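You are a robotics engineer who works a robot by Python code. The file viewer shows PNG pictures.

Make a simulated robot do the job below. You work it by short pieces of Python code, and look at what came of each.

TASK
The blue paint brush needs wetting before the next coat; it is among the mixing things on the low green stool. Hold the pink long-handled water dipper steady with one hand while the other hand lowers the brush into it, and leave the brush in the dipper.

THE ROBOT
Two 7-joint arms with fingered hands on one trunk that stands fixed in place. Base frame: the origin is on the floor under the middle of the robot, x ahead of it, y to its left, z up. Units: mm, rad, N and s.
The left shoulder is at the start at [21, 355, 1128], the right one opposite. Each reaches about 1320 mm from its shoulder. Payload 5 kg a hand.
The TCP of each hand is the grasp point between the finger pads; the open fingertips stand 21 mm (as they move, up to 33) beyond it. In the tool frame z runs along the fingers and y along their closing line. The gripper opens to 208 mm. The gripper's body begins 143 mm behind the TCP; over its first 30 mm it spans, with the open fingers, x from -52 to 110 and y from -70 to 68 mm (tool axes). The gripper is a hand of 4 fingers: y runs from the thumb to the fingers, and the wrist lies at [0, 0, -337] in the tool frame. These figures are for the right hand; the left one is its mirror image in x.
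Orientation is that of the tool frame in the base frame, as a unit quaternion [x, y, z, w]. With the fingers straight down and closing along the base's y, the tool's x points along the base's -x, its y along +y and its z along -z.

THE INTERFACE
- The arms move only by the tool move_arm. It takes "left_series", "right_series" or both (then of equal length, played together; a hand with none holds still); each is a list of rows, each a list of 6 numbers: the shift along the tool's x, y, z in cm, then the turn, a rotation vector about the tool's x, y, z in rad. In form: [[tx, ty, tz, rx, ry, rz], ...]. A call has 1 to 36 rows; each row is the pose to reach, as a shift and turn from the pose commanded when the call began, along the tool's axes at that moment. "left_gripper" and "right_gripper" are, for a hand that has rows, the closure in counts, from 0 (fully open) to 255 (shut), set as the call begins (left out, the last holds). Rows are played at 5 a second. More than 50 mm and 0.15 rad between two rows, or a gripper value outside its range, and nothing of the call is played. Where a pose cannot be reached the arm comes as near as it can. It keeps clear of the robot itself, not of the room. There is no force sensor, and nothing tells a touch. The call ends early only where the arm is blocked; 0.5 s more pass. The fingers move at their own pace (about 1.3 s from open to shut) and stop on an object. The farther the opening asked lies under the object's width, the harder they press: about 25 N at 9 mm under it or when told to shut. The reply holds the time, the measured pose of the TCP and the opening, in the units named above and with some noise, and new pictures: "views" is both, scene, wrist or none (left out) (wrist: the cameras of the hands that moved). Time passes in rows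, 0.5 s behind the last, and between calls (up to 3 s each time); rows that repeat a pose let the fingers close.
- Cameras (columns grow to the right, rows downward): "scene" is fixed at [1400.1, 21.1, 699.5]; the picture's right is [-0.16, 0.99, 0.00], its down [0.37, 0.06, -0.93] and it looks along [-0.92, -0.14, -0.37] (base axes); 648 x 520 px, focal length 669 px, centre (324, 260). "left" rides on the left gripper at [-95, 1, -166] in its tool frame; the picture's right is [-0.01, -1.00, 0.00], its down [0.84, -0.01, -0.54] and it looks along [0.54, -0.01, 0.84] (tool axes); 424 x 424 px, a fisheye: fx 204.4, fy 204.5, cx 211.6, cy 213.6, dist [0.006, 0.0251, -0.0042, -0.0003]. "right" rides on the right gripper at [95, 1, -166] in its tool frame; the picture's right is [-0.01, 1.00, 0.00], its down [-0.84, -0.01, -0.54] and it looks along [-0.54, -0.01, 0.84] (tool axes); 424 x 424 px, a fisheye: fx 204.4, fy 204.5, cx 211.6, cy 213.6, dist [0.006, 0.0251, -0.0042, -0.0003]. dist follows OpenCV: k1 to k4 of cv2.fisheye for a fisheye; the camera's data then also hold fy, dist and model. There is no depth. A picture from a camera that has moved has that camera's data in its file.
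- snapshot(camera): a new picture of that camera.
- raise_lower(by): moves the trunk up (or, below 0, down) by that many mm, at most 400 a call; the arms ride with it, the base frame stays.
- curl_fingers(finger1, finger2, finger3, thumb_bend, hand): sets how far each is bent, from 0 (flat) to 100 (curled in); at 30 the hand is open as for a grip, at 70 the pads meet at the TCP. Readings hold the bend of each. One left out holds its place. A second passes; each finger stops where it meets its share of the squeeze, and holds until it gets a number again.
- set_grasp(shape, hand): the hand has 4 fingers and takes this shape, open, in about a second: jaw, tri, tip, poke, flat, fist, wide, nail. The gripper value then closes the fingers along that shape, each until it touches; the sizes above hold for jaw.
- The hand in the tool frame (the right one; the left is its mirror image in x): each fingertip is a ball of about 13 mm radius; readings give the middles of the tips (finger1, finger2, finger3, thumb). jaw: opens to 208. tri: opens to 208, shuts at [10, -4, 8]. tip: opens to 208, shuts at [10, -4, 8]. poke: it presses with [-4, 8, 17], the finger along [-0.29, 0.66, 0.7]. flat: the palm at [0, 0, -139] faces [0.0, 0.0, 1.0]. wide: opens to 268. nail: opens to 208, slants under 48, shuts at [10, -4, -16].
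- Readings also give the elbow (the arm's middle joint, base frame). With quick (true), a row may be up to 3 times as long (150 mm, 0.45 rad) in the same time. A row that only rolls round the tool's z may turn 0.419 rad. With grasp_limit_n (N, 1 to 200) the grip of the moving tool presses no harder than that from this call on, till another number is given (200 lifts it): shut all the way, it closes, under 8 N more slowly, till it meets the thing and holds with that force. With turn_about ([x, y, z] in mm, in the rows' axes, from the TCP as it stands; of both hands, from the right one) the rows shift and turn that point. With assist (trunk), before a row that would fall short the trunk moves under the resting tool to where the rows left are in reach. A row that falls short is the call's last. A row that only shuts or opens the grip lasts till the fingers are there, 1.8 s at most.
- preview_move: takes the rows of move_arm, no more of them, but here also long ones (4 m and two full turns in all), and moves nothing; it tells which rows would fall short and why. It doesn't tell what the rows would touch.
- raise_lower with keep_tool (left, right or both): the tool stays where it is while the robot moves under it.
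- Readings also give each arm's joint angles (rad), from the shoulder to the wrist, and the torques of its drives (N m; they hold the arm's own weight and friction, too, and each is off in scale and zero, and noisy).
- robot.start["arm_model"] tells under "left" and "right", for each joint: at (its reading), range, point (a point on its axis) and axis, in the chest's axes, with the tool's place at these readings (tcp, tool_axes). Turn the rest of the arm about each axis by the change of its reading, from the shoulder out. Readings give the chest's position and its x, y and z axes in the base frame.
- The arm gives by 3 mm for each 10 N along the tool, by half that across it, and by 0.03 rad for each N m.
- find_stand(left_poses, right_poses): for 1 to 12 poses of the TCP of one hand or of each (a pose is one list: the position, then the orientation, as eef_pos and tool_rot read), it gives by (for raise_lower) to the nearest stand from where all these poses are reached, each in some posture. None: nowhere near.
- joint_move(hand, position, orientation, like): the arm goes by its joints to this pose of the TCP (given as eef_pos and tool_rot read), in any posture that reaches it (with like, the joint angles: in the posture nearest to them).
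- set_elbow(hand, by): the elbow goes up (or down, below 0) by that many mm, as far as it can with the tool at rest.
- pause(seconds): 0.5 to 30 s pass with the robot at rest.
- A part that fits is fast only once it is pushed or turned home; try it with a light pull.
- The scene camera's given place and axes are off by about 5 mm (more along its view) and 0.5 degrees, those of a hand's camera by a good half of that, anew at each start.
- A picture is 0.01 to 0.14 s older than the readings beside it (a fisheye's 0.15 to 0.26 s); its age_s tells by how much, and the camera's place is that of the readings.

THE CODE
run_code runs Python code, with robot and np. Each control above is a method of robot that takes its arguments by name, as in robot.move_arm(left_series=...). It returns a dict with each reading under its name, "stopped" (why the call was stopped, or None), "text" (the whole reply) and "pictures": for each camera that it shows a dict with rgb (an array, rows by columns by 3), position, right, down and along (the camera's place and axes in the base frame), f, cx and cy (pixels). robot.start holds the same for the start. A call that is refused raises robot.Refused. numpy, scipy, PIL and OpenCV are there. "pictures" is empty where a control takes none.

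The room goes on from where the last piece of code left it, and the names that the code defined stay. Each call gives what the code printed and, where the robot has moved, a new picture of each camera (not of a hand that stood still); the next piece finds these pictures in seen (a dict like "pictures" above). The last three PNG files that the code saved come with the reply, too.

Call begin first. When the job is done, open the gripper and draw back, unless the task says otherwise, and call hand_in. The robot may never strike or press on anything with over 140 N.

Request:
begin()

```text
The code runs in /workdir/runs/start0.
t: 0.0
left_eef_pos: [727.9, 175.1, 502.2]
left_tool_rot: [0.097, 0.995, 0.0, -0.001]
left_grip_width: 207.7
left_shape: jaw
left_bend: [30.0, 30.0, 30.0, 30.0]
left_fingertips: [[-28.5, 117.6, 7.9], [28.6, 116.6, 8.6], [29.1, -116.3, 7.3], [-28.5, -117.4, 7.5]]
left_joint angles: [0.75, 0.305, -0.864, 1.447, 0.735, -1.756, 2.145]
left_joint torques: [55.91, -2.51, 15.12, 18.42, -0.39, 0.23, 0.22]
left_elbow: [375.5, 480.6, 781.6]
right_eef_pos: [664.1, -407.1, 524.5]
right_tool_rot: [0.097, 0.995, -0.001, 0.001]
right_grip_width: 207.8
right_shape: jaw
right_bend: [30.0, 30.0, 30.0, 30.0]
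right_fingertips: [[29.6, 116.0, 9.1], [-29.1, 116.1, 9.4], [-29.1, -115.8, 8.8], [29.6, -116.8, 7.7]]
right_joint angles: [0.625, 0.721, -0.761, 1.717, -2.218, 1.71, 2.428]
right_joint torques: [50.18, 17.39, 22.86, 18.32, 0.48, 0.85, -0.19]
right_elbow: [275.0, -670.4, 815.9]
trunk travel left (down, up): [-505.0, 116.0]
chest position: [-0.2, 0.2, 1128.4]
chest axes: [[1.0, 0.0, -0.0043], [0.0, 1.0, 0.0], [0.0043, 0.0, 1.0]]
at 0 s; pictures: scene, right, left
```

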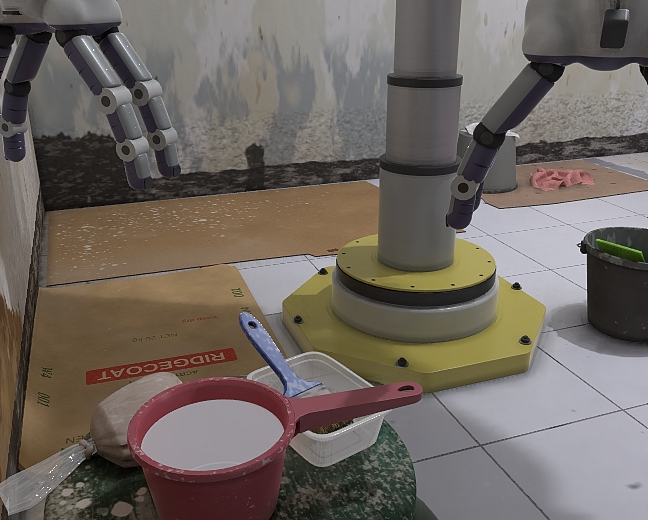

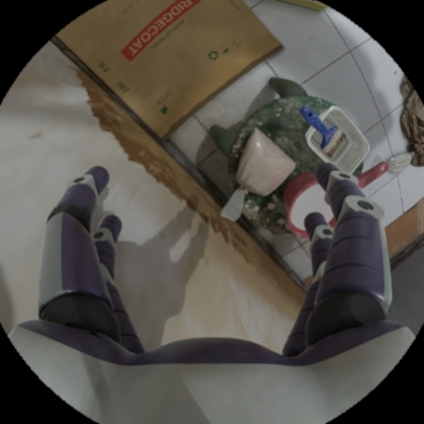

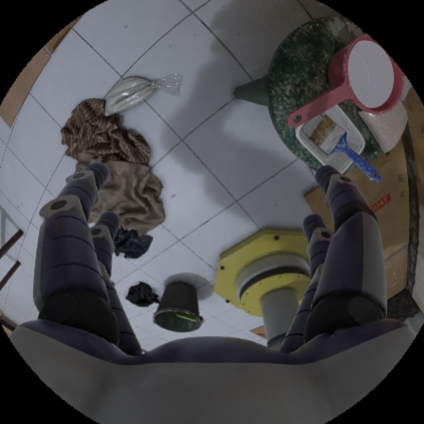

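```python
import numpy as np, cv2, json
from PIL import Image
print(robot.start.keys())
for k,v in robot.start['pictures'].items():
    print(k,{a:(b if a!='rgb' else b.shape) for a,b in v.items()})
print(robot.start['arm_model'])
S0=robot.start['pictures']
def save(img,name,scale=2,crop=None):
    if crop is not None:
        x0,y0,x1,y1=crop; img=img[y0:y1,x0:x1]
    img=cv2.resize(img,None,fx=scale,fy=scale,interpolation=cv2.INTER_CUBIC)
    Image.fromarray(img).save(name)
save(S0['scene']['rgb'],'a.png',3,(0,280,450,520))
save(S0['left']['rgb'],'b.png',5,(230,0,424,210))
save(S0['right']['rgb'],'c.png',5,(200,60,424,260))
```

```text
dict_keys(['stopped', 'text', 't', 'left_eef_pos', 'left_tool_rot', 'left_grip_width', 'left_shape', 'left_bend', 'left_fingertips', 'left_joint angles', 'left_joint torques', 'left_elbow', 'right_eef_pos', 'right_tool_rot', 'right_grip_width', 'right_shape', 'right_bend', 'right_fingertips', 'right_joint angles', 'right_joint torques', 'right_elbow', 'trunk travel left (down, up)', 'chest position', 'chest axes', 'pictures', 'arm_model'])
scene {'position': array([1400.1,   21.1,  699.5]), 'right': array([-0.1551,  0.9879,  0.    ]), 'down': array([ 0.3698,  0.058 , -0.9273]), 'along': array([-0.9161, -0.1438, -0.3743]), 'f': 669.3, 'cx': 324.0, 'cy': 260.0, 'age_s': 0.103, 'rgb': (520, 648, 3)}
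right {'position': array([ 569.9, -386.8,  688.7]), 'right': array([ 2.076e-01,  9.782e-01, -3.000e-04]), 'down': array([ 0.8242, -0.1747,  0.5387]), 'along': array([ 0.5269, -0.112 , -0.8426]), 'f': 204.4, 'cx': 211.6, 'cy': 213.6, 'fy': 204.5, 'dist': array([ 0.006 ,  0.0251, -0.0042, -0.0003]), 'model': 'fisheye', 'age_s': 0.249, 'rgb': (424, 424, 3)}
left {'position': array([821.3, 157.3, 668.1]), 'right': array([-1.792e-01, -9.838e-01, -7.000e-04]), 'down': array([-0.8287,  0.1504,  0.5391]), 'along': array([-0.5304,  0.0971, -0.8422]), 'f': 204.4, 'cx': 211.6, 'cy': 213.6, 'fy': 204.5, 'dist': array([ 0.006 ,  0.0251, -0.0042, -0.0003]), 'model': 'fisheye', 'age_s': 0.165, 'rgb': (424, 424, 3)}
{'left': {'at': [0.74962, 0.30578, -0.86429, 1.44688, 0.73566, -1.75563, 2.14414], 'range': [[-1.15192, 2.96706], [-0.40143, 2.56563], [-2.56563, 2.56563], [0.03491, 2.51327], [-2.86234, 2.86234], [-2.00713, 2.00713], [-3.00197, 3.00197]], 'point': [[20.0, 268.6, 0.0], [20.0, 355.3, 0.0], [119.4, 401.3, -106.7], [374.6, 481.8, -345.5], [502.0, 393.5, -344.4], [728.1, 175.1, -284.8], [728.3, 175.1, -339.8]], 'axis': [[0.0, -1.0, 0.0], [0.7319, 0.0, 0.6814], [-0.6498, -0.301, 0.698], [-0.4236, -0.6191, -0.6613], [-0.7067, 0.6825, -0.1863], [-0.6943, -0.7197, -0.0027], [-0.0037, -0.0002, 1.0]], 'slides': [False, False, False, False, False, False, False], 'tcp': [729.3, 175.2, -622.0], 'tool_axes': [[-0.9812, 0.1929, -0.0036], [0.1929, 0.9812, 0.0009], [0.0037, 0.0002, -1.0]]}, 'right': {'at': [0.62518, 0.72012, -0.76131, 1.71653, -2.21866, 1.71077, 2.42758], 'range': [[-1.15192, 2.96706], [-0.40143, 2.56563], [-2.56563, 2.56563], [0.03491, 2.51327], [-2.86234, 2.86234], [-2.00713, 2.00713], [-3.00197, 3.00197]], 'point': [[20.0, -268.6, 0.0], [20.0, -355.3, 0.0], [87.3, -456.2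, -93.2], [275.9, -672.1, -308.6], [414.2, -601.9, -309.3], [663.8, -407.2, -263.6], [664.0, -407.2, -318.6]], 'axis': [[0.0, -1.0, 0.0], [-0.8109, 0.0, -0.5852], [0.4399, -0.6594, -0.6096], [0.28, -0.5443, 0.7908], [0.7803, 0.6089, 0.1427], [-0.6148, 0.7886, -0.0027], [0.0041, -0.0002, -1.0]], 'slides': [False, False, False, False, False, False, False], 'tcp': [665.2, -407.2, -600.8], 'tool_axes': [[-0.9811, 0.1934, -0.0041], [0.1934, 0.9811, 0.0006], [0.0041, -0.0002, -1.0]]}}
at 0 s; pictures: a.png, b.png, c.png
```

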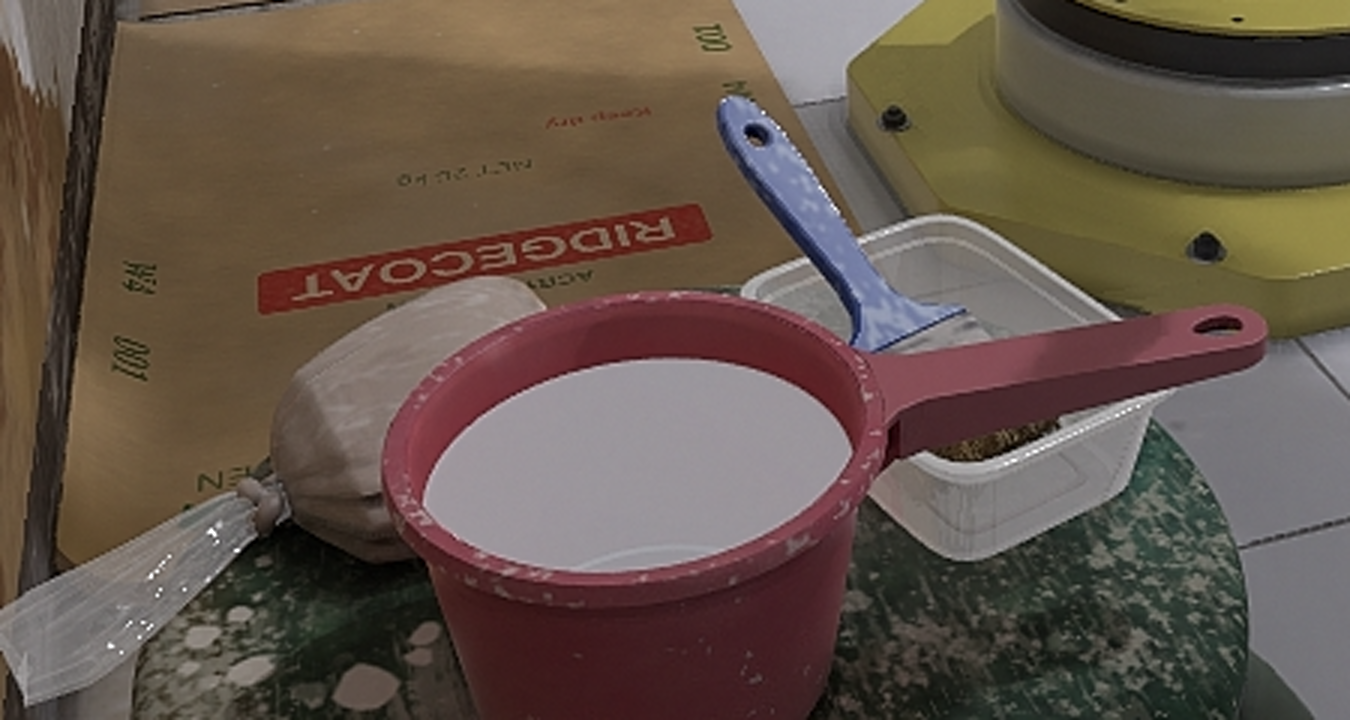

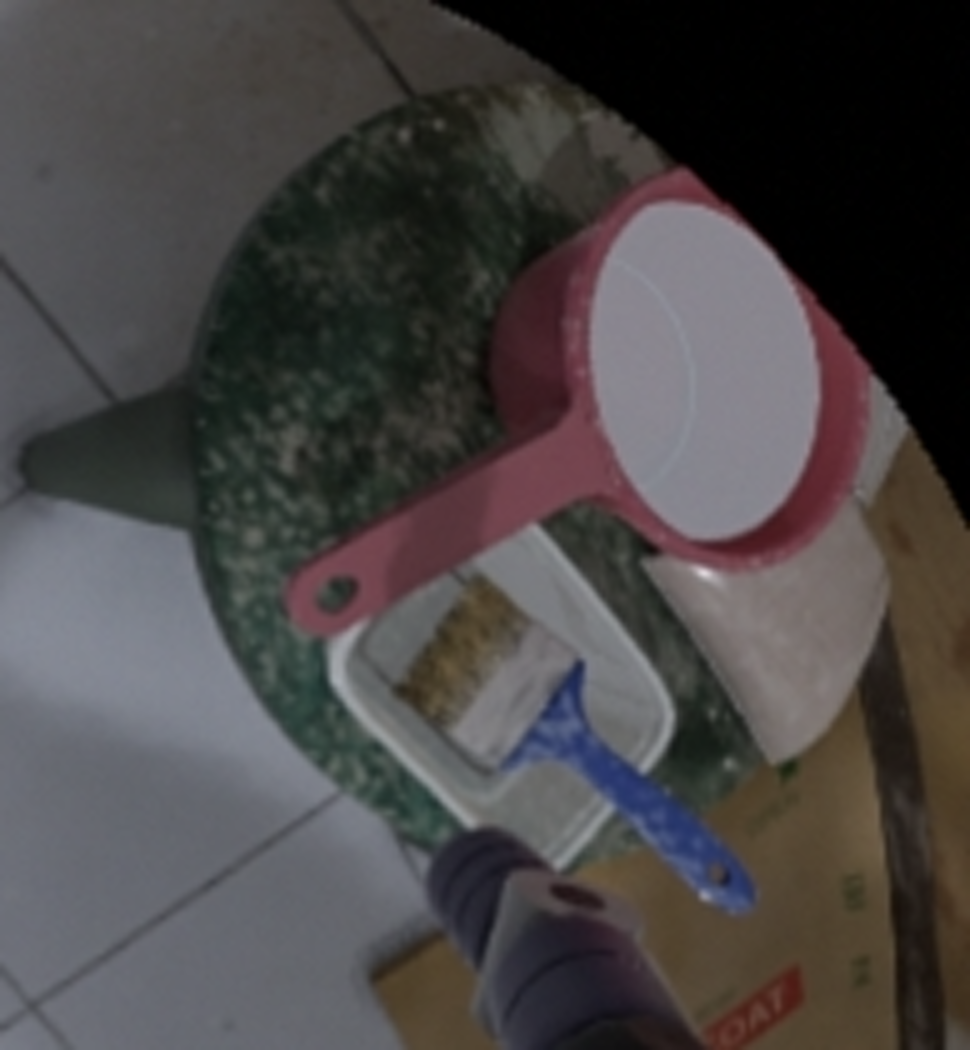

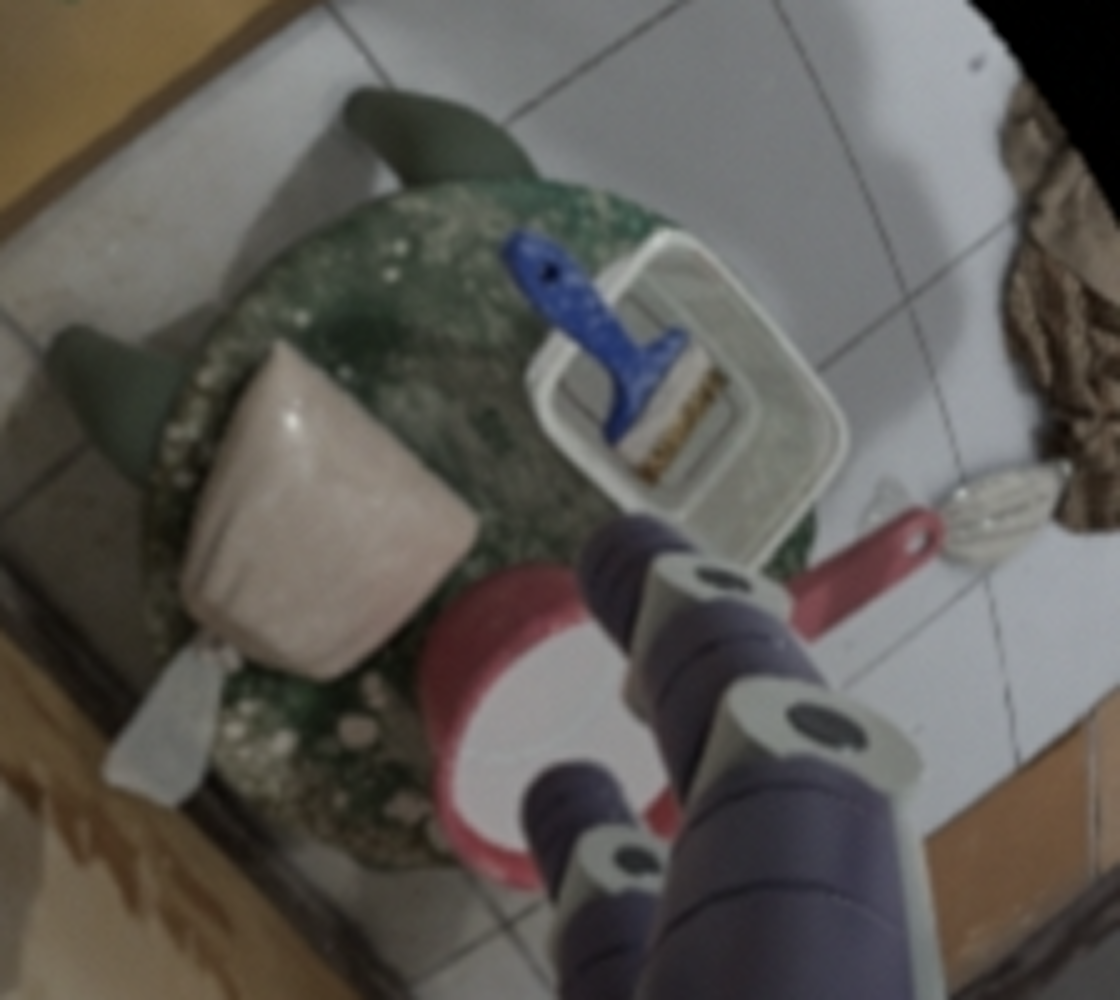

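```python
from scipy.spatial.transform import Rotation as Rot
np.set_printoptions(precision=1,suppress=True)
def ray(c,u,v):
    if c.get('model')=='fisheye':
        K=np.array([[c['f'],0,c['cx']],[0,c['fy'],c['cy']],[0,0,1.]])
        x=(u-c['cx'])/c['f']; y=(v-c['cy'])/c['fy']; td=np.hypot(x,y); k=c['dist']; t=td
        for _ in range(20):
            f=t*(1+k[0]*t**2+k[1]*t**4+k[2]*t**6+k[3]*t**8)-td
            df=1+3*k[0]*t**2+5*k[1]*t**4+7*k[2]*t**6+9*k[3]*t**8
            t-=f/df
        d=np.array([np.sin(t)*x/max(td,1e-9),np.sin(t)*y/max(td,1e-9),np.cos(t)])
    else:
        d=np.array([(u-c['cx'])/c['f'],(v-c['cy'])/c['f'],1.])
    d=d[0]*np.array(c['right'])+d[1]*np.array(c['down'])+d[2]*np.array(c['along'])
    return np.array(c['position'],float),d/np.linalg.norm(d)
def proj(c,P):
    P=np.atleast_2d(np.array(P,float))-c['position']
    x=P@c['right'];y=P@c['down'];z=P@c['along']
    if c.get('model')=='fisheye':
        r=np.hypot(x,y);t=np.arctan2(r,z);k=c['dist']
        td=t*(1+k[0]*t**2+k[1]*t**4+k[2]*t**6+k[3]*t**8)
        return np.stack([c['cx']+c['f']*td*x/np.maximum(r,1e-9),c['cy']+c['fy']*td*y/np.maximum(r,1e-9)],1)
    return np.stack([c['cx']+c['f']*x/z,c['cy']+c['f']*y/z],1)
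def tri(obs):
    A=np.zeros((3,3));b=np.zeros(3);rs=[]
    for c,u,v in obs:
        o,d=ray(c,u,v);M=np.eye(3)-np.outer(d,d);A+=M;b+=M@o;rs.append((o,M))
    P=np.linalg.solve(A,b)
    return P,np.array([np.linalg.norm(M@(P-o)) for o,M in rs])
def onz(c,u,v,z):
    o,d=ray(c,u,v);return o+d*(z-o[2])/d[2]
sc,L,R=S0['scene'],S0['left'],S0['right']
def a_(x,y): return (sc,(x+.5)/3-.5,280+(y+.5)/3-.5)
def b_(x,y): return (L,230+(x+.5)/5-.5,(y+.5)/5-.5)
def c_(x,y): return (R,200+(x+.5)/5-.5,60+(y+.5)/5-.5)
print('brush hole',tri([a_(757,133),b_(718,876),c_(550,272)]))
print('brush tip',tri([a_(730,98),b_(747,905),c_(520,235)]))
print('brush shoulder +y',tri([a_(965,313),b_(503,768),c_(685,333)]))
print('brush shoulder -y',tri([a_(862,352),b_(582,663),c_(612,443)]))
print('dipper hole',tri([a_(1217,324),b_(338,595),c_(920,541)]))
for u,v in [(44,210),(35,300),(20,450),(10,480)]:
    print('wall',onz(sc,u,v,0))
for u,v in [(55,40),(150,135),(225,205),(300,285)]:
    print('wall R',onz(R,u,v,0))
```

```text
brush hole (array([ 627.4, -199.2,  289.6]), array([4.2, 4.8, 1.7]))
brush tip (array([ 612. , -215.4,  297.7]), array([3.8, 3.9, 0.4]))
brush shoulder +y (array([670.2, -99.4, 233.1]), array([4.5, 5.1, 1.8]))
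brush shoulder -y (array([ 720.1, -139.5,  238.5]), array([7.9, 4.3, 6.1]))
dipper hole (array([767.2,  11. , 299.6]), array([3.2, 3.5, 2.1]))
wall [ -615.3 -1266.4     0. ]
wall [  53.9 -901.7    0. ]
wall [ 587.4 -610.9    0. ]
wall [ 656.6 -584.8    0. ]
wall R [ 164.9 -872.9    0. ]
wall R [ 644.5 -618.4    0. ]
wall R [ 972.5 -418.9    0. ]
wall R [1598.9  -71.     0. ]
at 0 s; pictures: none, as the robot has not moved
```

```python
st=dict(robot.start)
cmd={h:(np.array(st[h+'_eef_pos'],float),Rot.from_quat(st[h+'_tool_rot'])) for h in ('left','right')}
WN=np.array([-0.466,0.885,0]);WP=np.array([644.5,-618.4,0])
def wd(p): return float((np.array(p)-WP)@WN)
def upd(r):
    global st
    for k,v in r.items():
        if k!='pictures': st[k]=v
    return r
def meas(h): return np.array(st[h+'_eef_pos'],float),Rot.from_quat(st[h+'_tool_rot'])
def sync(h): cmd[h]=meas(h)
def rep(h):
    p,r=meas(h)
    print(h,'pos',p,'err',p-cmd[h][0],'roterr %.3f'%(r*cmd[h][1].inv()).magnitude(),'w',st[h+'_grip_width'],'elbow',st[h+'_elbow'],'wall %.0f'%wd(st[h+'_elbow']),'q',st[h+'_joint angles'],'stopped',st.get('stopped'))
def frame(z,y):
    z=np.array(z,float);z/=np.linalg.norm(z);y=np.array(y,float);y-=z*(y@z);y/=np.linalg.norm(y)
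    return Rot.from_matrix(np.stack([np.cross(y,z),y,z],1))
def down(yaw):
    a=np.radians(yaw);return frame([0,0,-1],[-np.sin(a),np.cos(a),0])
def rows_for(h,poses):
    p0,r0=cmd[h]
    return [list(r0.inv().apply(p-p0)/10)+list((r0.inv()*r).as_rotvec()) for p,r in poses]
def interp(a,b,step=25,rstep=0.08,n=None,smooth=True):
    p0,r0=a;p1,r1=b;p1=np.array(p1,float);rv=(r0.inv()*r1).as_rotvec()
    if n is None: n=max(1,int(np.ceil(max(np.linalg.norm(p1-p0)/step,np.linalg.norm(rv)/rstep))))
    out=[]
    for i in range(1,n+1):
        s=i/n
        if smooth: s=0.5*s+0.5*(3*s*s-2*s**3)
        out.append((p0+(p1-p0)*s,r0*Rot.from_rotvec(rv*s)))
    return out
def play(h,poses,grip=None,**kw):
    r=None
    for i in range(0,len(poses),36):
        ch=poses[i:i+36];a={h+'_series':[[float(x) for x in row] for row in rows_for(h,ch)]}
        if grip is not None: a[h+'_gripper']=int(grip)
        r=upd(robot.move_arm(**a,**kw))
        cmd[h]=ch[-1]
        if r['stopped']:
            print('STOPPED',r['stopped'],r['text']);sync(h);break
    rep(h);return r
def go(h,p,r=None,step=25,rstep=0.08,grip=None,**kw):
    if r is None: r=cmd[h][1]
    return play(h,interp(cmd[h],(p,r),step,rstep),grip,**kw)
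def prev(h,poses):
    r=robot.preview_move(**{h+'_series':[[float(x) for x in row] for row in rows_for(h,poses)]});print(r['text']);return r
def snap(c):
    r=robot.snapshot(camera=c);return r['pictures'][c]
prev('left',[(np.array([860,-20,470.]),down(0))])
go('left',[860,-20,480],down(0))
robot.pause(seconds=0.5)
L1=snap('left');save(L1['rgb'],'a.png',3)
```

```text
every row is in reach
left fingertips at the last pose, as now bent (base frame): [[889.0, 97.0, 463.0], [831.0, 97.0, 463.0], [831.0, -137.0, 463.0], [889.0, -137.0, 463.0]]
left pos [858.5 -18.7 479. ] err [-1.5  1.3 -1. ] roterr 0.007 w 207.8 elbow [458.5, 212.4, 904.4] wall 822 q [1.058, -0.227, -0.859, 0.478, 0.632, -1.447, 2.142] stopped None
at 3 s; pictures: scene, left, a.png
```

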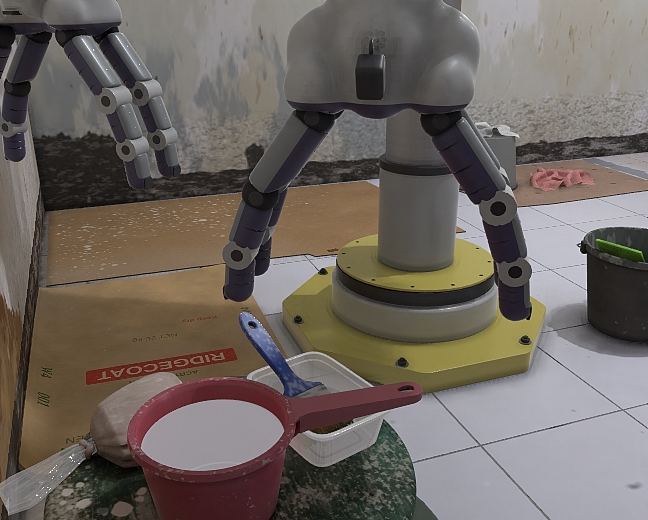

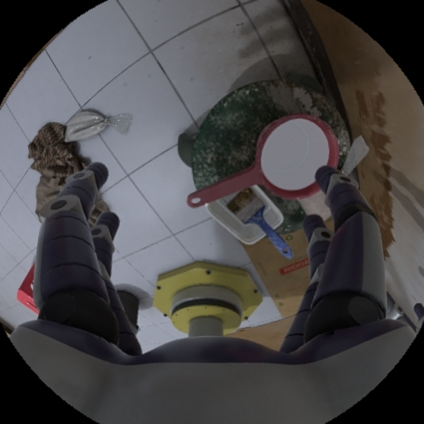

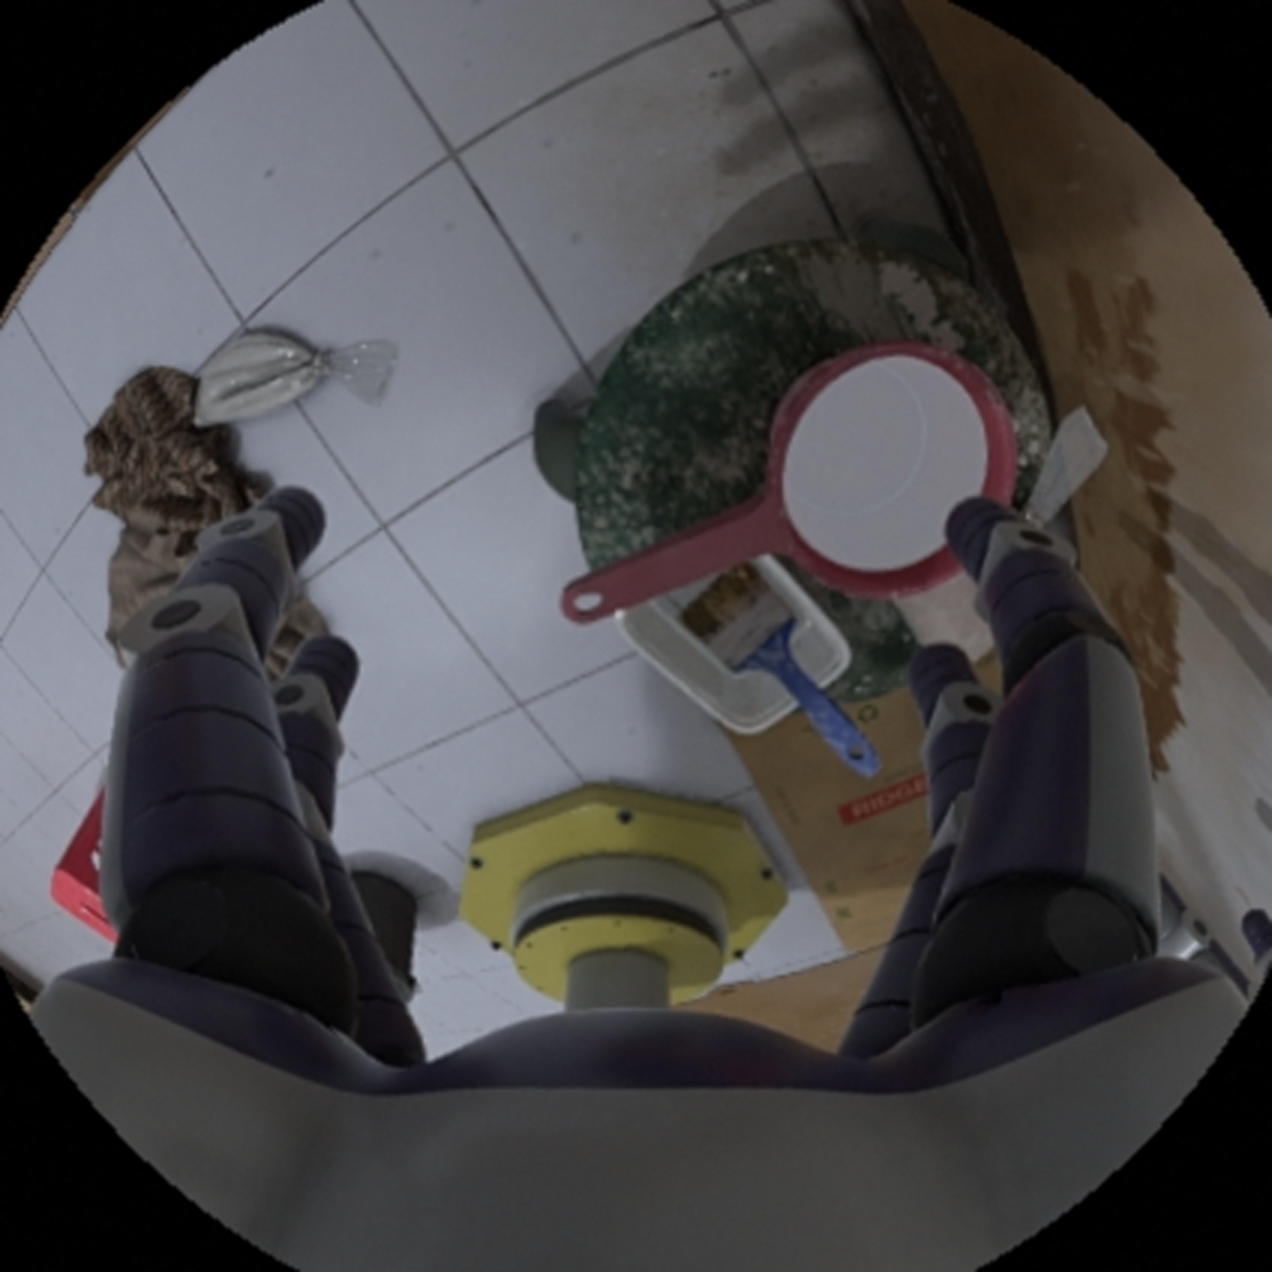

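```python
r=play('left',[cmd['left']]*8,grip=255);print(r['left_fingertips'],r['left_bend'])
A=snap('scene')
r=play('left',[cmd['left']]*6,grip=200);print(r['left_fingertips'],r['left_bend'])
B=snap('scene')
r=upd(robot.set_grasp(shape='tri',hand='left'));print(r['left_fingertips'],r['left_bend'])
r=play('left',[cmd['left']]*8,grip=225);print(r['left_fingertips'],r['left_bend'])
C=snap('scene');CL=snap('left')
r=upd(robot.set_grasp(shape='tip',hand='left'));print(r['left_fingertips'],r['left_bend'])
r=play('left',[cmd['left']]*8,grip=225);print(r['left_fingertips'],r['left_bend'])
D=snap('scene');DL=snap('left')
save(np.hstack([x['rgb'][0:340,250:520] for x in (A,B,C,D)]),'a.png',1.8)
save(np.hstack([CL['rgb'],DL['rgb']]),'b.png',2)
r=upd(robot.set_grasp(shape='jaw',hand='left'))
```

```text
left pos [858.5 -19.5 478.5] err [-1.5  0.5 -1.5] roterr 0.006 w 9.8 elbow [458.6, 216.3, 903.9] wall 825 q [1.054, -0.223, -0.86, 0.487, 0.63, -1.447, 2.143] stopped None
[[-28.9, 20.1, 9.6], [29.0, 19.7, 9.1], [28.4, -20.2, 9.4], [-29.2, -16.7, 8.8]] [67.0, 67.0, 67.0, 69.0]
left pos [858.5 -19.5 478.5] err [-1.5  0.5 -1.5] roterr 0.006 w 43.2 elbow [458.6, 216.3, 903.9] wall 825 q [1.054, -0.223, -0.86, 0.487, 0.63, -1.447, 2.143] stopped None
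[[-29.3, 34.9, 8.7], [29.8, 34.6, 9.8], [29.2, -34.4, 8.8], [-28.6, -34.5, 8.9]] [61.0, 61.0, 61.0, 62.0]
[[-28.9, 116.1, 9.0], [28.8, 115.8, 8.8], [28.6, -115.9, 9.5], [-29.4, -113.5, 10.7]] [30.0, 30.0, 30.0, 33.0]
left pos [858.5 -19.5 478.5] err [-1.5  0.5 -1.5] roterr 0.006 w 25.6 elbow [458.6, 216.3, 903.9] wall 825 q [1.054, -0.223, -0.86, 0.487, 0.63, -1.447, 2.143] stopped None
[[-29.0, 25.4, 8.2], [29.2, 25.5, 8.6], [28.8, -25.1, 8.0], [-28.8, -25.1, 7.8]] [65.0, 65.0, 65.0, 65.0]
[[-29.5, 115.5, 9.1], [29.0, 116.7, 8.7], [29.5, -116.3, 9.0], [-29.2, -115.8, 9.2]] [30.0, 30.0, 30.0, 33.0]
left pos [858.5 -19.5 478.5] err [-1.5  0.5 -1.5] roterr 0.006 w 24.3 elbow [458.6, 216.3, 903.9] wall 825 q [1.054, -0.223, -0.86, 0.487, 0.63, -1.447, 2.143] stopped None
[[-29.2, 24.7, 8.1], [28.7, 24.5, 8.4], [29.1, -24.1, 7.6], [-29.1, -25.2, 7.9]] [66.0, 66.0, 66.0, 65.0]
at 24 s; pictures: scene, left, a.png, b.png
```

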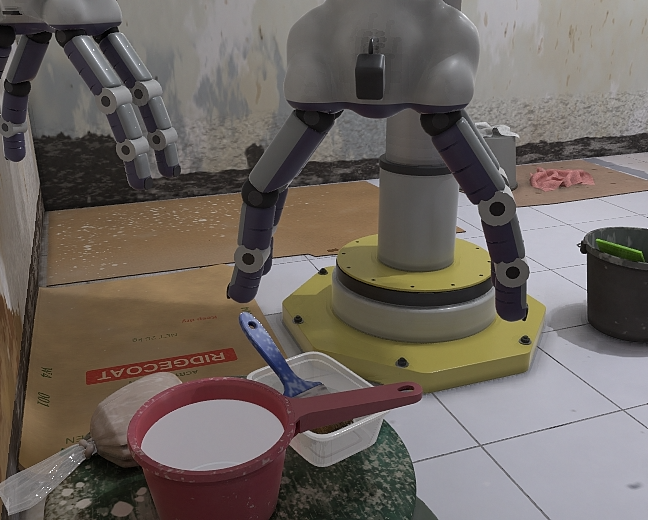

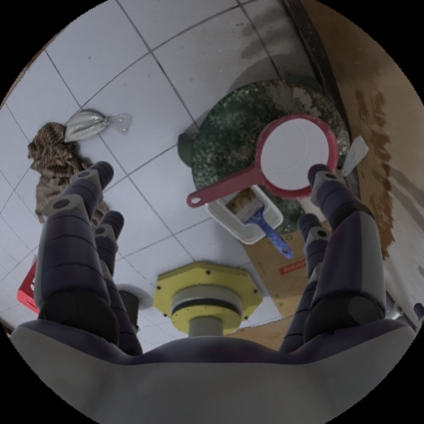

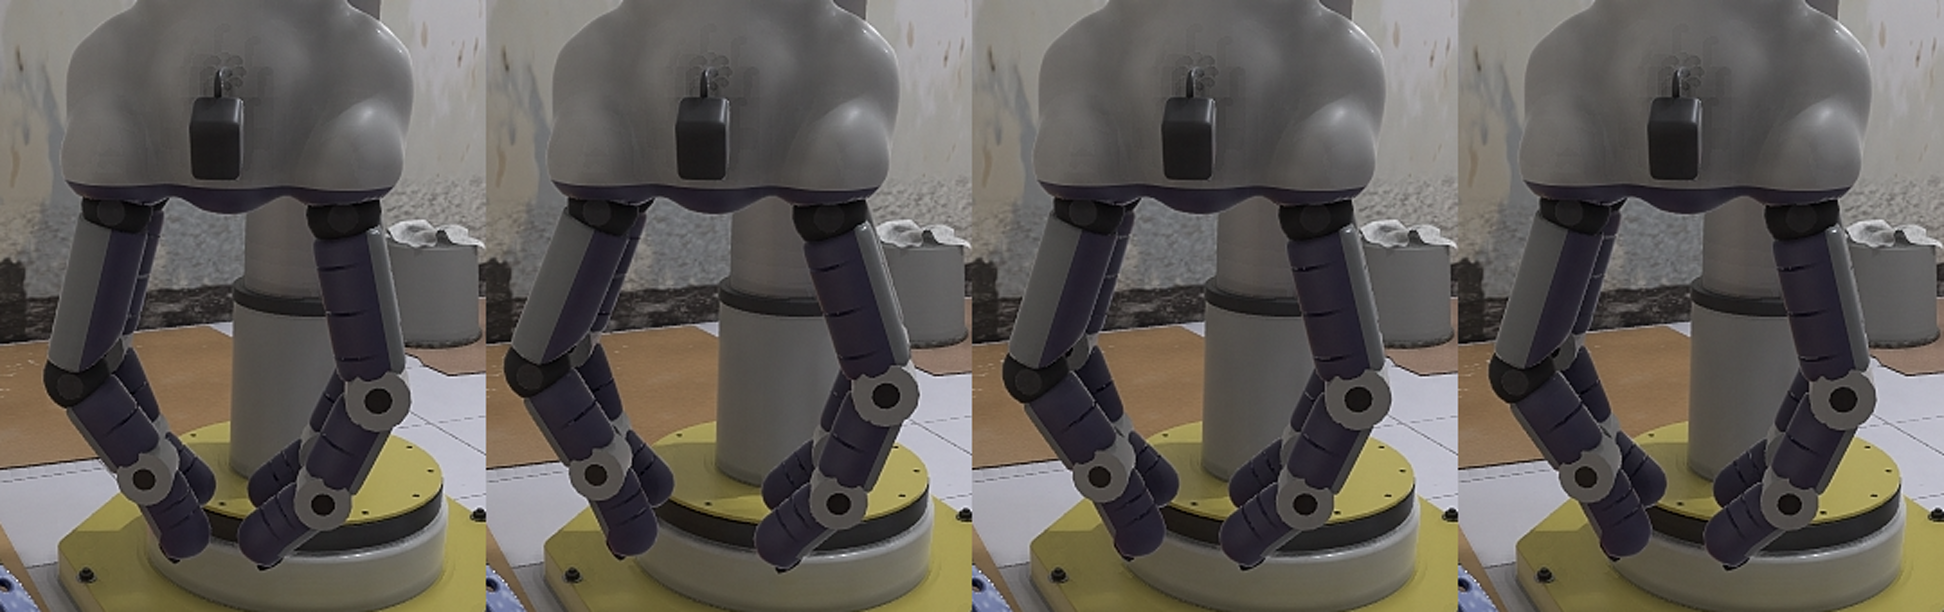

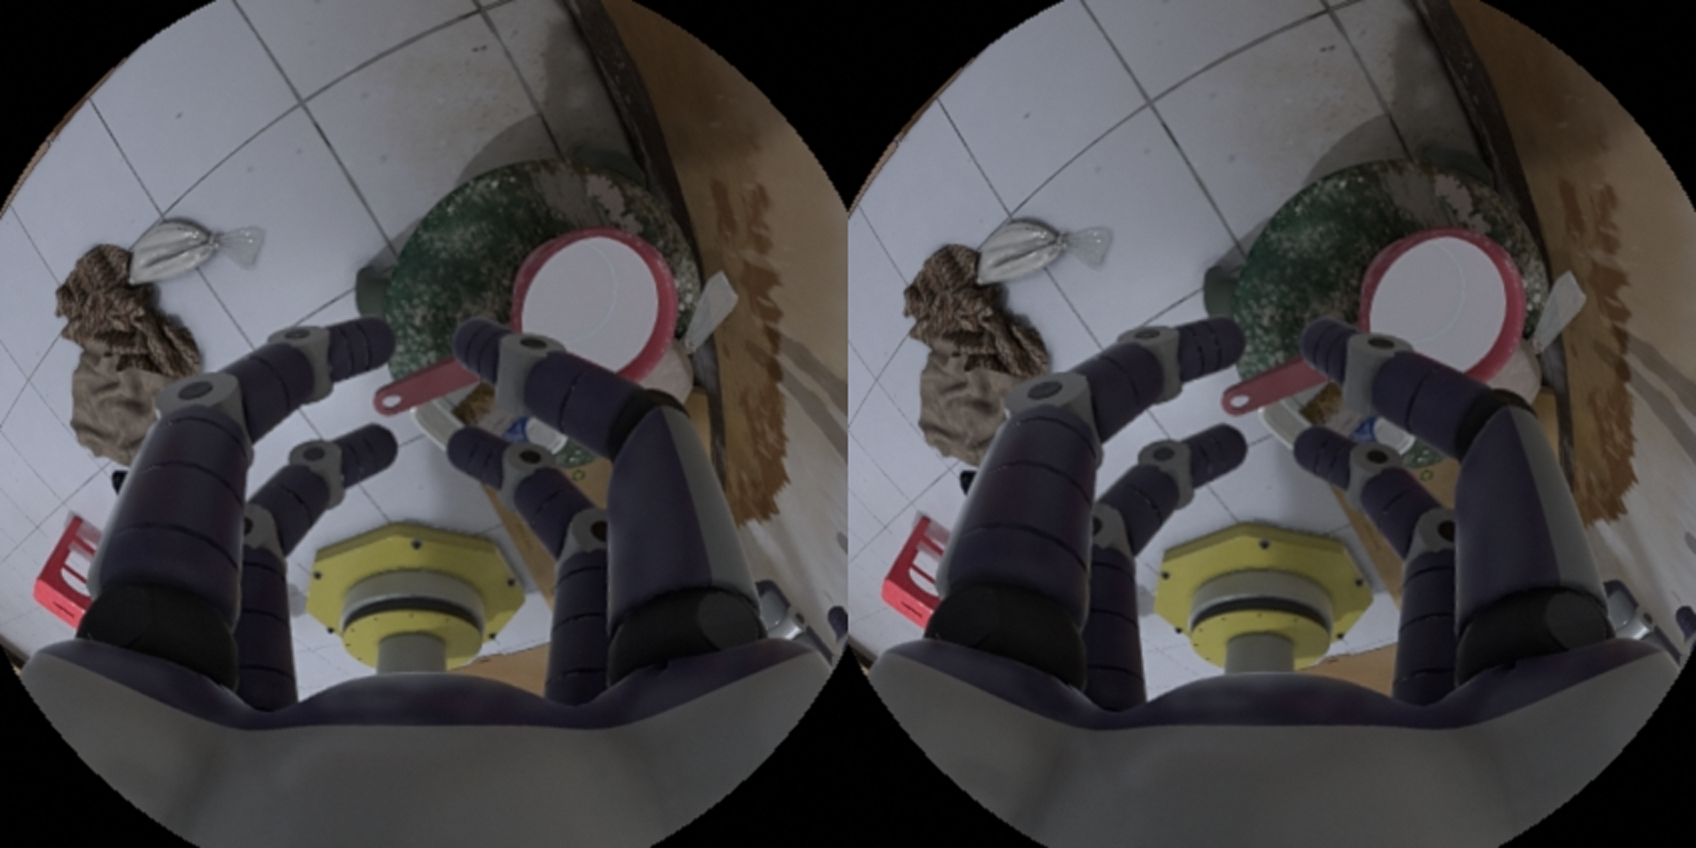

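```python
def tilt(yaw,t):
    # fingers lean by t degrees toward horizontal direction yaw; tool y = yaw+90
    a=np.radians(yaw);t=np.radians(t)
    return frame([np.cos(a)*np.sin(t),np.sin(a)*np.sin(t),-np.cos(t)],[-np.sin(a),np.cos(a),0])
V={'L0':L,'L1':L1,'S0':sc,'R0':R}
def view(h,name,p,r,**kw):
    go(h,p,r,**kw);upd(robot.pause(seconds=0.6));V[name]=snap(h);V[name]['pose']=meas(h)
view('left','L2',[760,-60,420],tilt(0,20),grip=0)
view('left','L3',[640,-60,420],tilt(-20,35))
save(V['L2']['rgb'],'a.png',4,(80,40,380,340));save(V['L3']['rgb'],'b.png',4,(80,20,380,320))
```

```text
left pos [762.2 -62.5 420.9] err [ 2.2 -2.5  0.9] roterr 0.012 w 206.0 elbow [365.6, 319.0, 749.3] wall 960 q [0.707, -0.009, -1.079, 1.227, 0.3, -1.41, 2.576] stopped None
left pos [640.7 -61.7 420.7] err [ 0.7 -1.7  0.7] roterr 0.008 w 206.0 elbow [285.7, 444.0, 703.0] wall 1107 q [0.539, 0.246, -1.26, 1.691, 0.087, -1.25, 2.531] stopped None
at 28 s; pictures: scene, left, a.png, b.png
```

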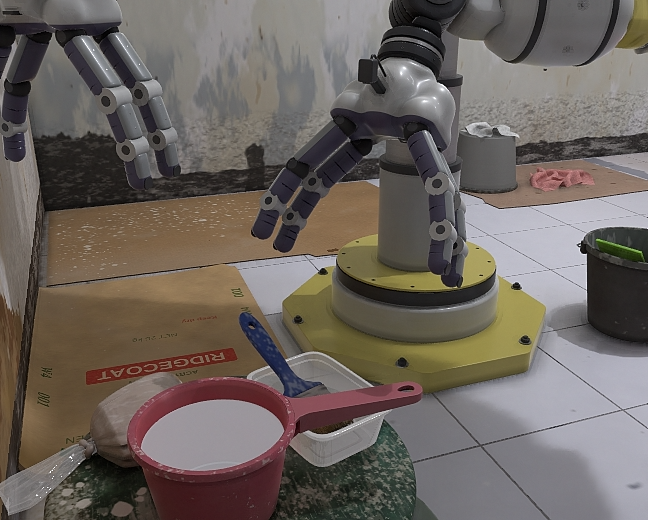

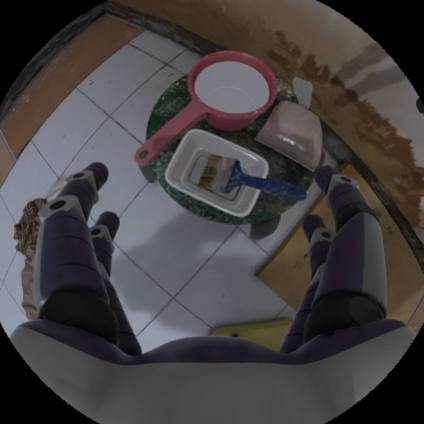

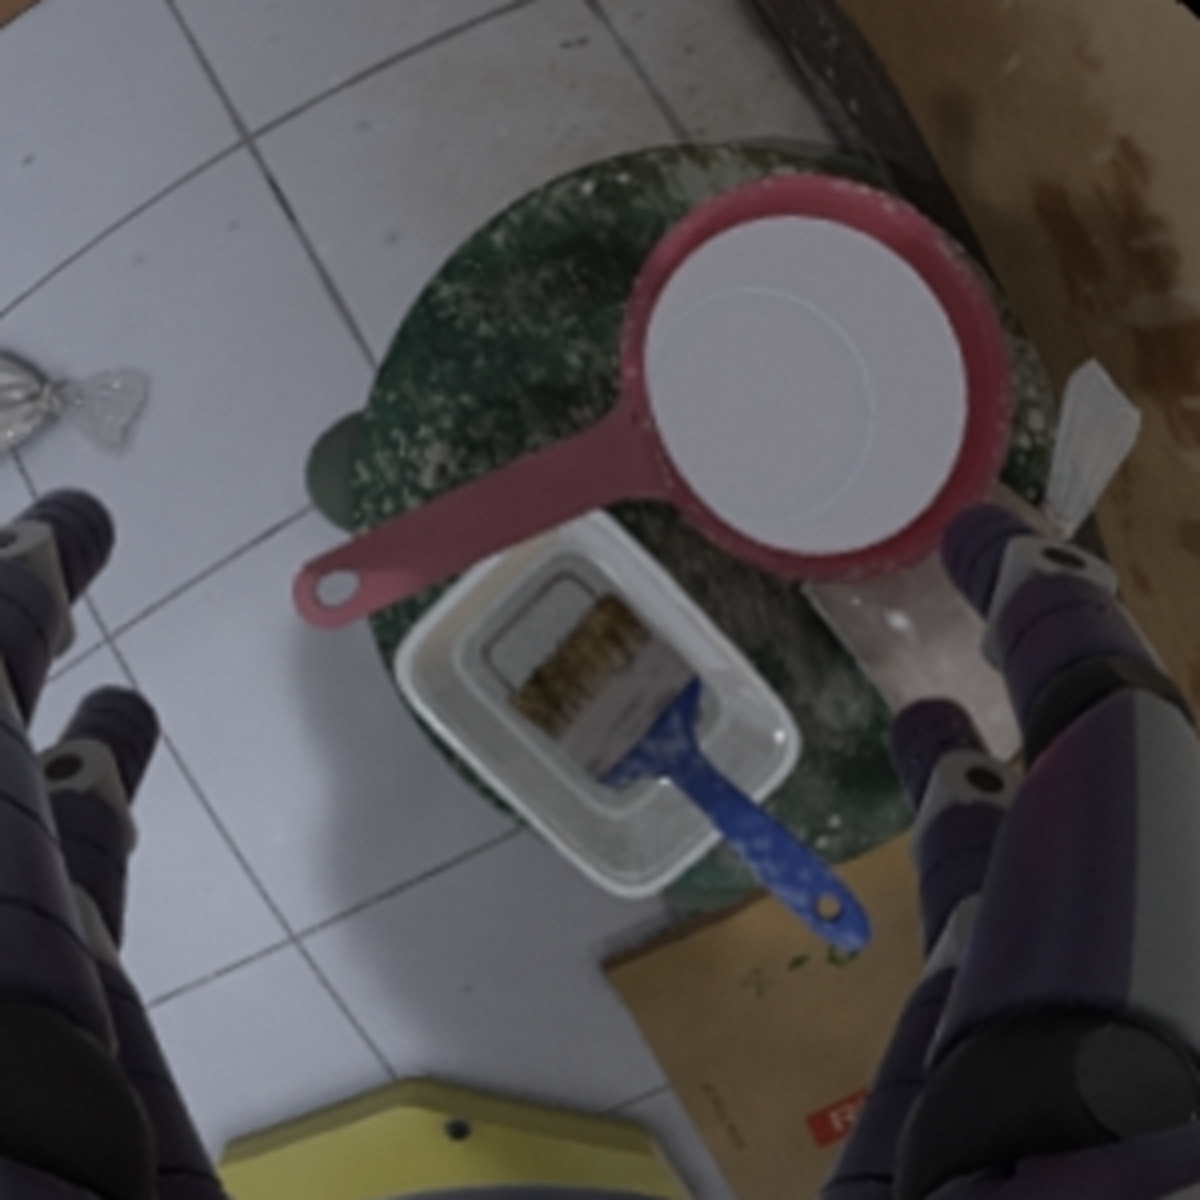

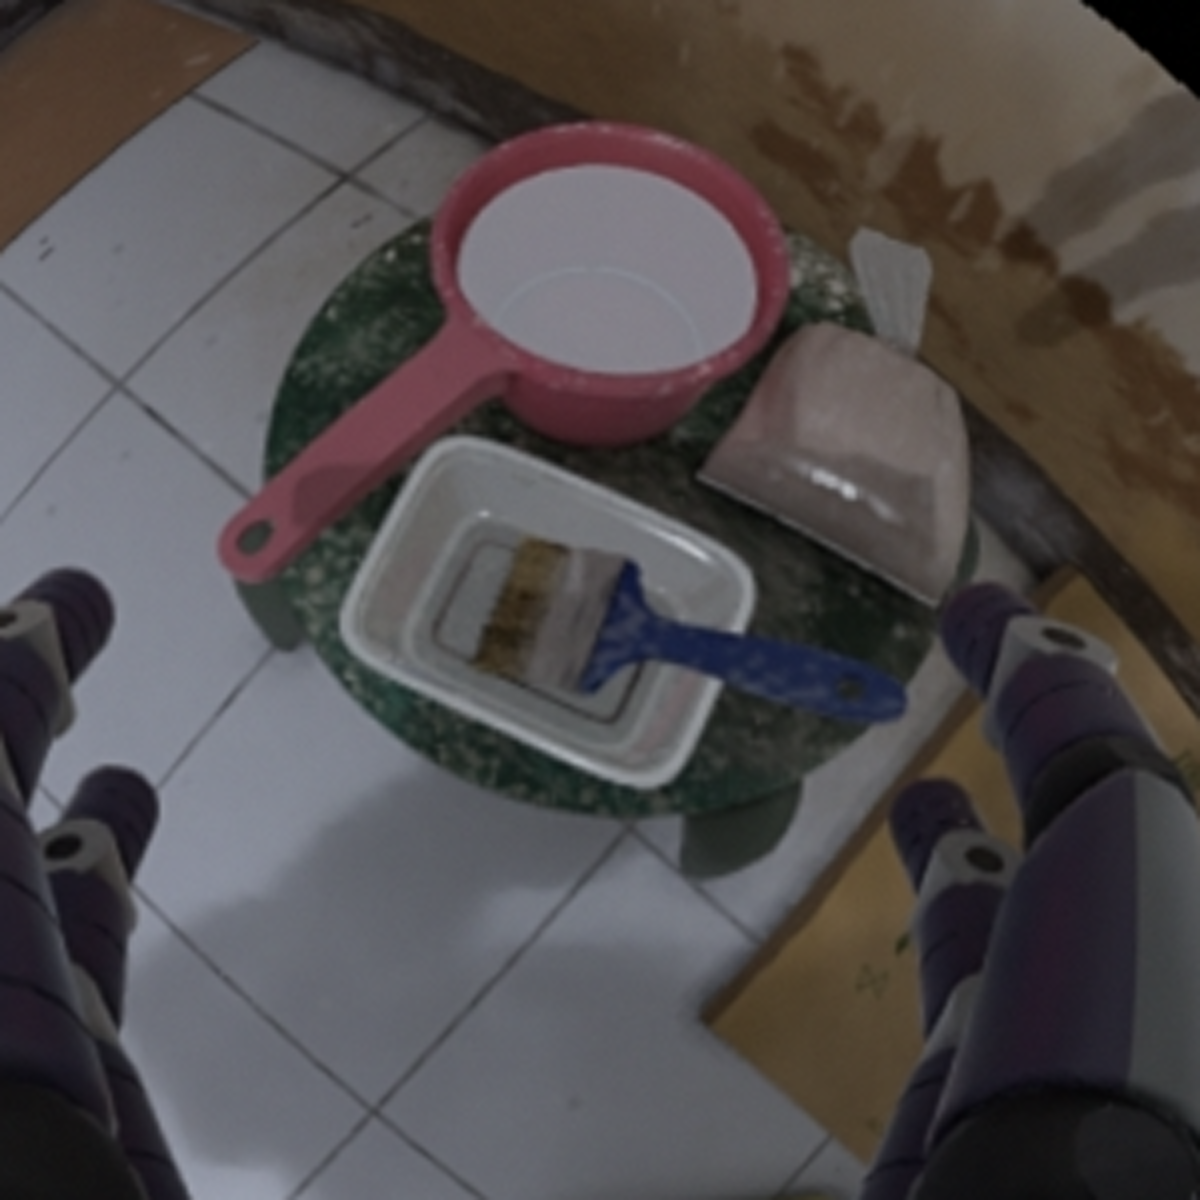

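```python
from scipy.optimize import least_squares
def px(name,x0,y0,s): return lambda x,y:(V[name],x0+(x+.5)/s-.5,y0+(y+.5)/s-.5)
l1=px('L1',0,0,3);l2=px('L2',80,40,4);l3=px('L3',80,20,4)
F={'bhole':[b_(718,876),l1(855,750),l2(828,906),l3(852,689)],
'bend':[b_(747,907),l1(873,773),l2(862,945),l3(906,703)],
'sh+':[b_(503,768),l1(733,670),l2(603,783),l3(581,690)],
'sh-':[b_(582,663),l1(793,620),l2(699,679),l3(630,560)],
'br+':[b_(396,690),l1(681,615),l2(511,696),l3(473,664)],
'br-':[b_(478,574),l2(607,593),l3(520,537)],
'dhole':[b_(338,595),l1(587,601),l2(338,587),l3(254,537)],
'dend':[b_(293,618),l1(563,610),l2(295,605),l3(227,566)],
'tile':[l1(452,152),l2(246,141),l3(118,385)],
'tile2':[l1(521,706),l2(292,938),l3(374,1110)],
'bagc':[b_(645,562),l2(803,588),l3(698,476)],
}
P={}
for k,o in F.items():
    P[k],e=tri(o);print(k,P[k],e)
def fitc(obs,x0):
    def f(x): return [np.linalg.norm(onz(c,u,v,x[2])[:2]-x[:2])-x[3] for c,u,v in obs]
    s=least_squares(f,x0);return s.x,np.std(s.fun)
print('water',fitc([l2(645,360),l2(790,215),l2(968,400),l2(815,553),l2(700,505),l2(690,260),l2(905,262),l3(458,265),l3(600,164),l3(757,285),l3(510,185),l3(700,195),l1(783,470),l1(888,355),l1(988,455),l1(875,571)],[850,-140,270,65]))
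print('rim',fitc([l2(620,360),l2(800,172),l2(1012,390),l2(820,585),l2(680,225),l2(940,230),l3(431,240),l3(590,122),l3(791,265),l3(490,150),l3(720,165),l3(620,392),l1(768,465),l1(895,341),l1(1018,450),l1(880,598)],[850,-140,300,78]))
print('bottom',fitc([l2(750,289),l2(873,410),l2(770,525),l2(670,325),l2(840,325),l3(595,268),l3(500,310),l3(700,335),l3(660,288),l1(925,430),l1(850,512),l1(885,365)],[850,-140,200,55]))
print('stool',fitc([l2(370,390),l2(480,235),l2(700,143),l2(400,705),l2(850,863),l3(265,460),l3(330,275),l3(400,735),l3(600,817),l3(860,740),l1(575,480),l1(660,305),l1(810,240),l1(1000,305)],[800,-140,200,180]))
print('brush len',np.linalg.norm(P['bend']-(P['br+']+P['br-'])/2),'width',np.linalg.norm(P['sh+']-P['sh-']))
```

```text
bhole [ 626.2 -200.7  293.8] [1.4 1.3 1.5 1. ]
bend [ 612.7 -215.5  306.4] [2.4 0.4 1.5 1.7]
sh+ [ 668.6 -100.2  240.2] [0.7 0.4 1.8 1. ]
sh- [ 719.1 -142.7  242.9] [1.7 1.  2.4 0.8]
br+ [702.7 -56.8 209.6] [1.1 0.9 0.8 0.4]
br- [ 757. -102.  211.] [0.9 2.1 1.4]
dhole [765.8  10.2 303.8] [1.1 0.9 2.  1.1]
dend [758.6  26.8 301.9] [2.  0.4 0.8 1.6]
tile [1107.8  163.5   -2.6] [1.5 2.3 1.2]
tile2 [446.2 129.6  12.4] [0.9 0.4 1. ]
bagc [ 762.  -204.3  208.8] [0.4 1.5 1.1]
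water (array([ 854.6, -181.3,  283.3,   72.4]), np.float64(0.874398657395035))
rim (array([ 855. , -180.9,  302.5,   83.9]), np.float64(1.375984921120328))
bottom (array([ 854.9, -182.1,  203.1,   61.5]), np.float64(0.9370118358366861))
stool (array([ 796.9, -180.4,  203. ,  205.4]), np.float64(2.7634047913936994))
brush len 203.5968891504726 width 66.12135636179684
at 28 s; pictures: none, as the robot has not moved
```

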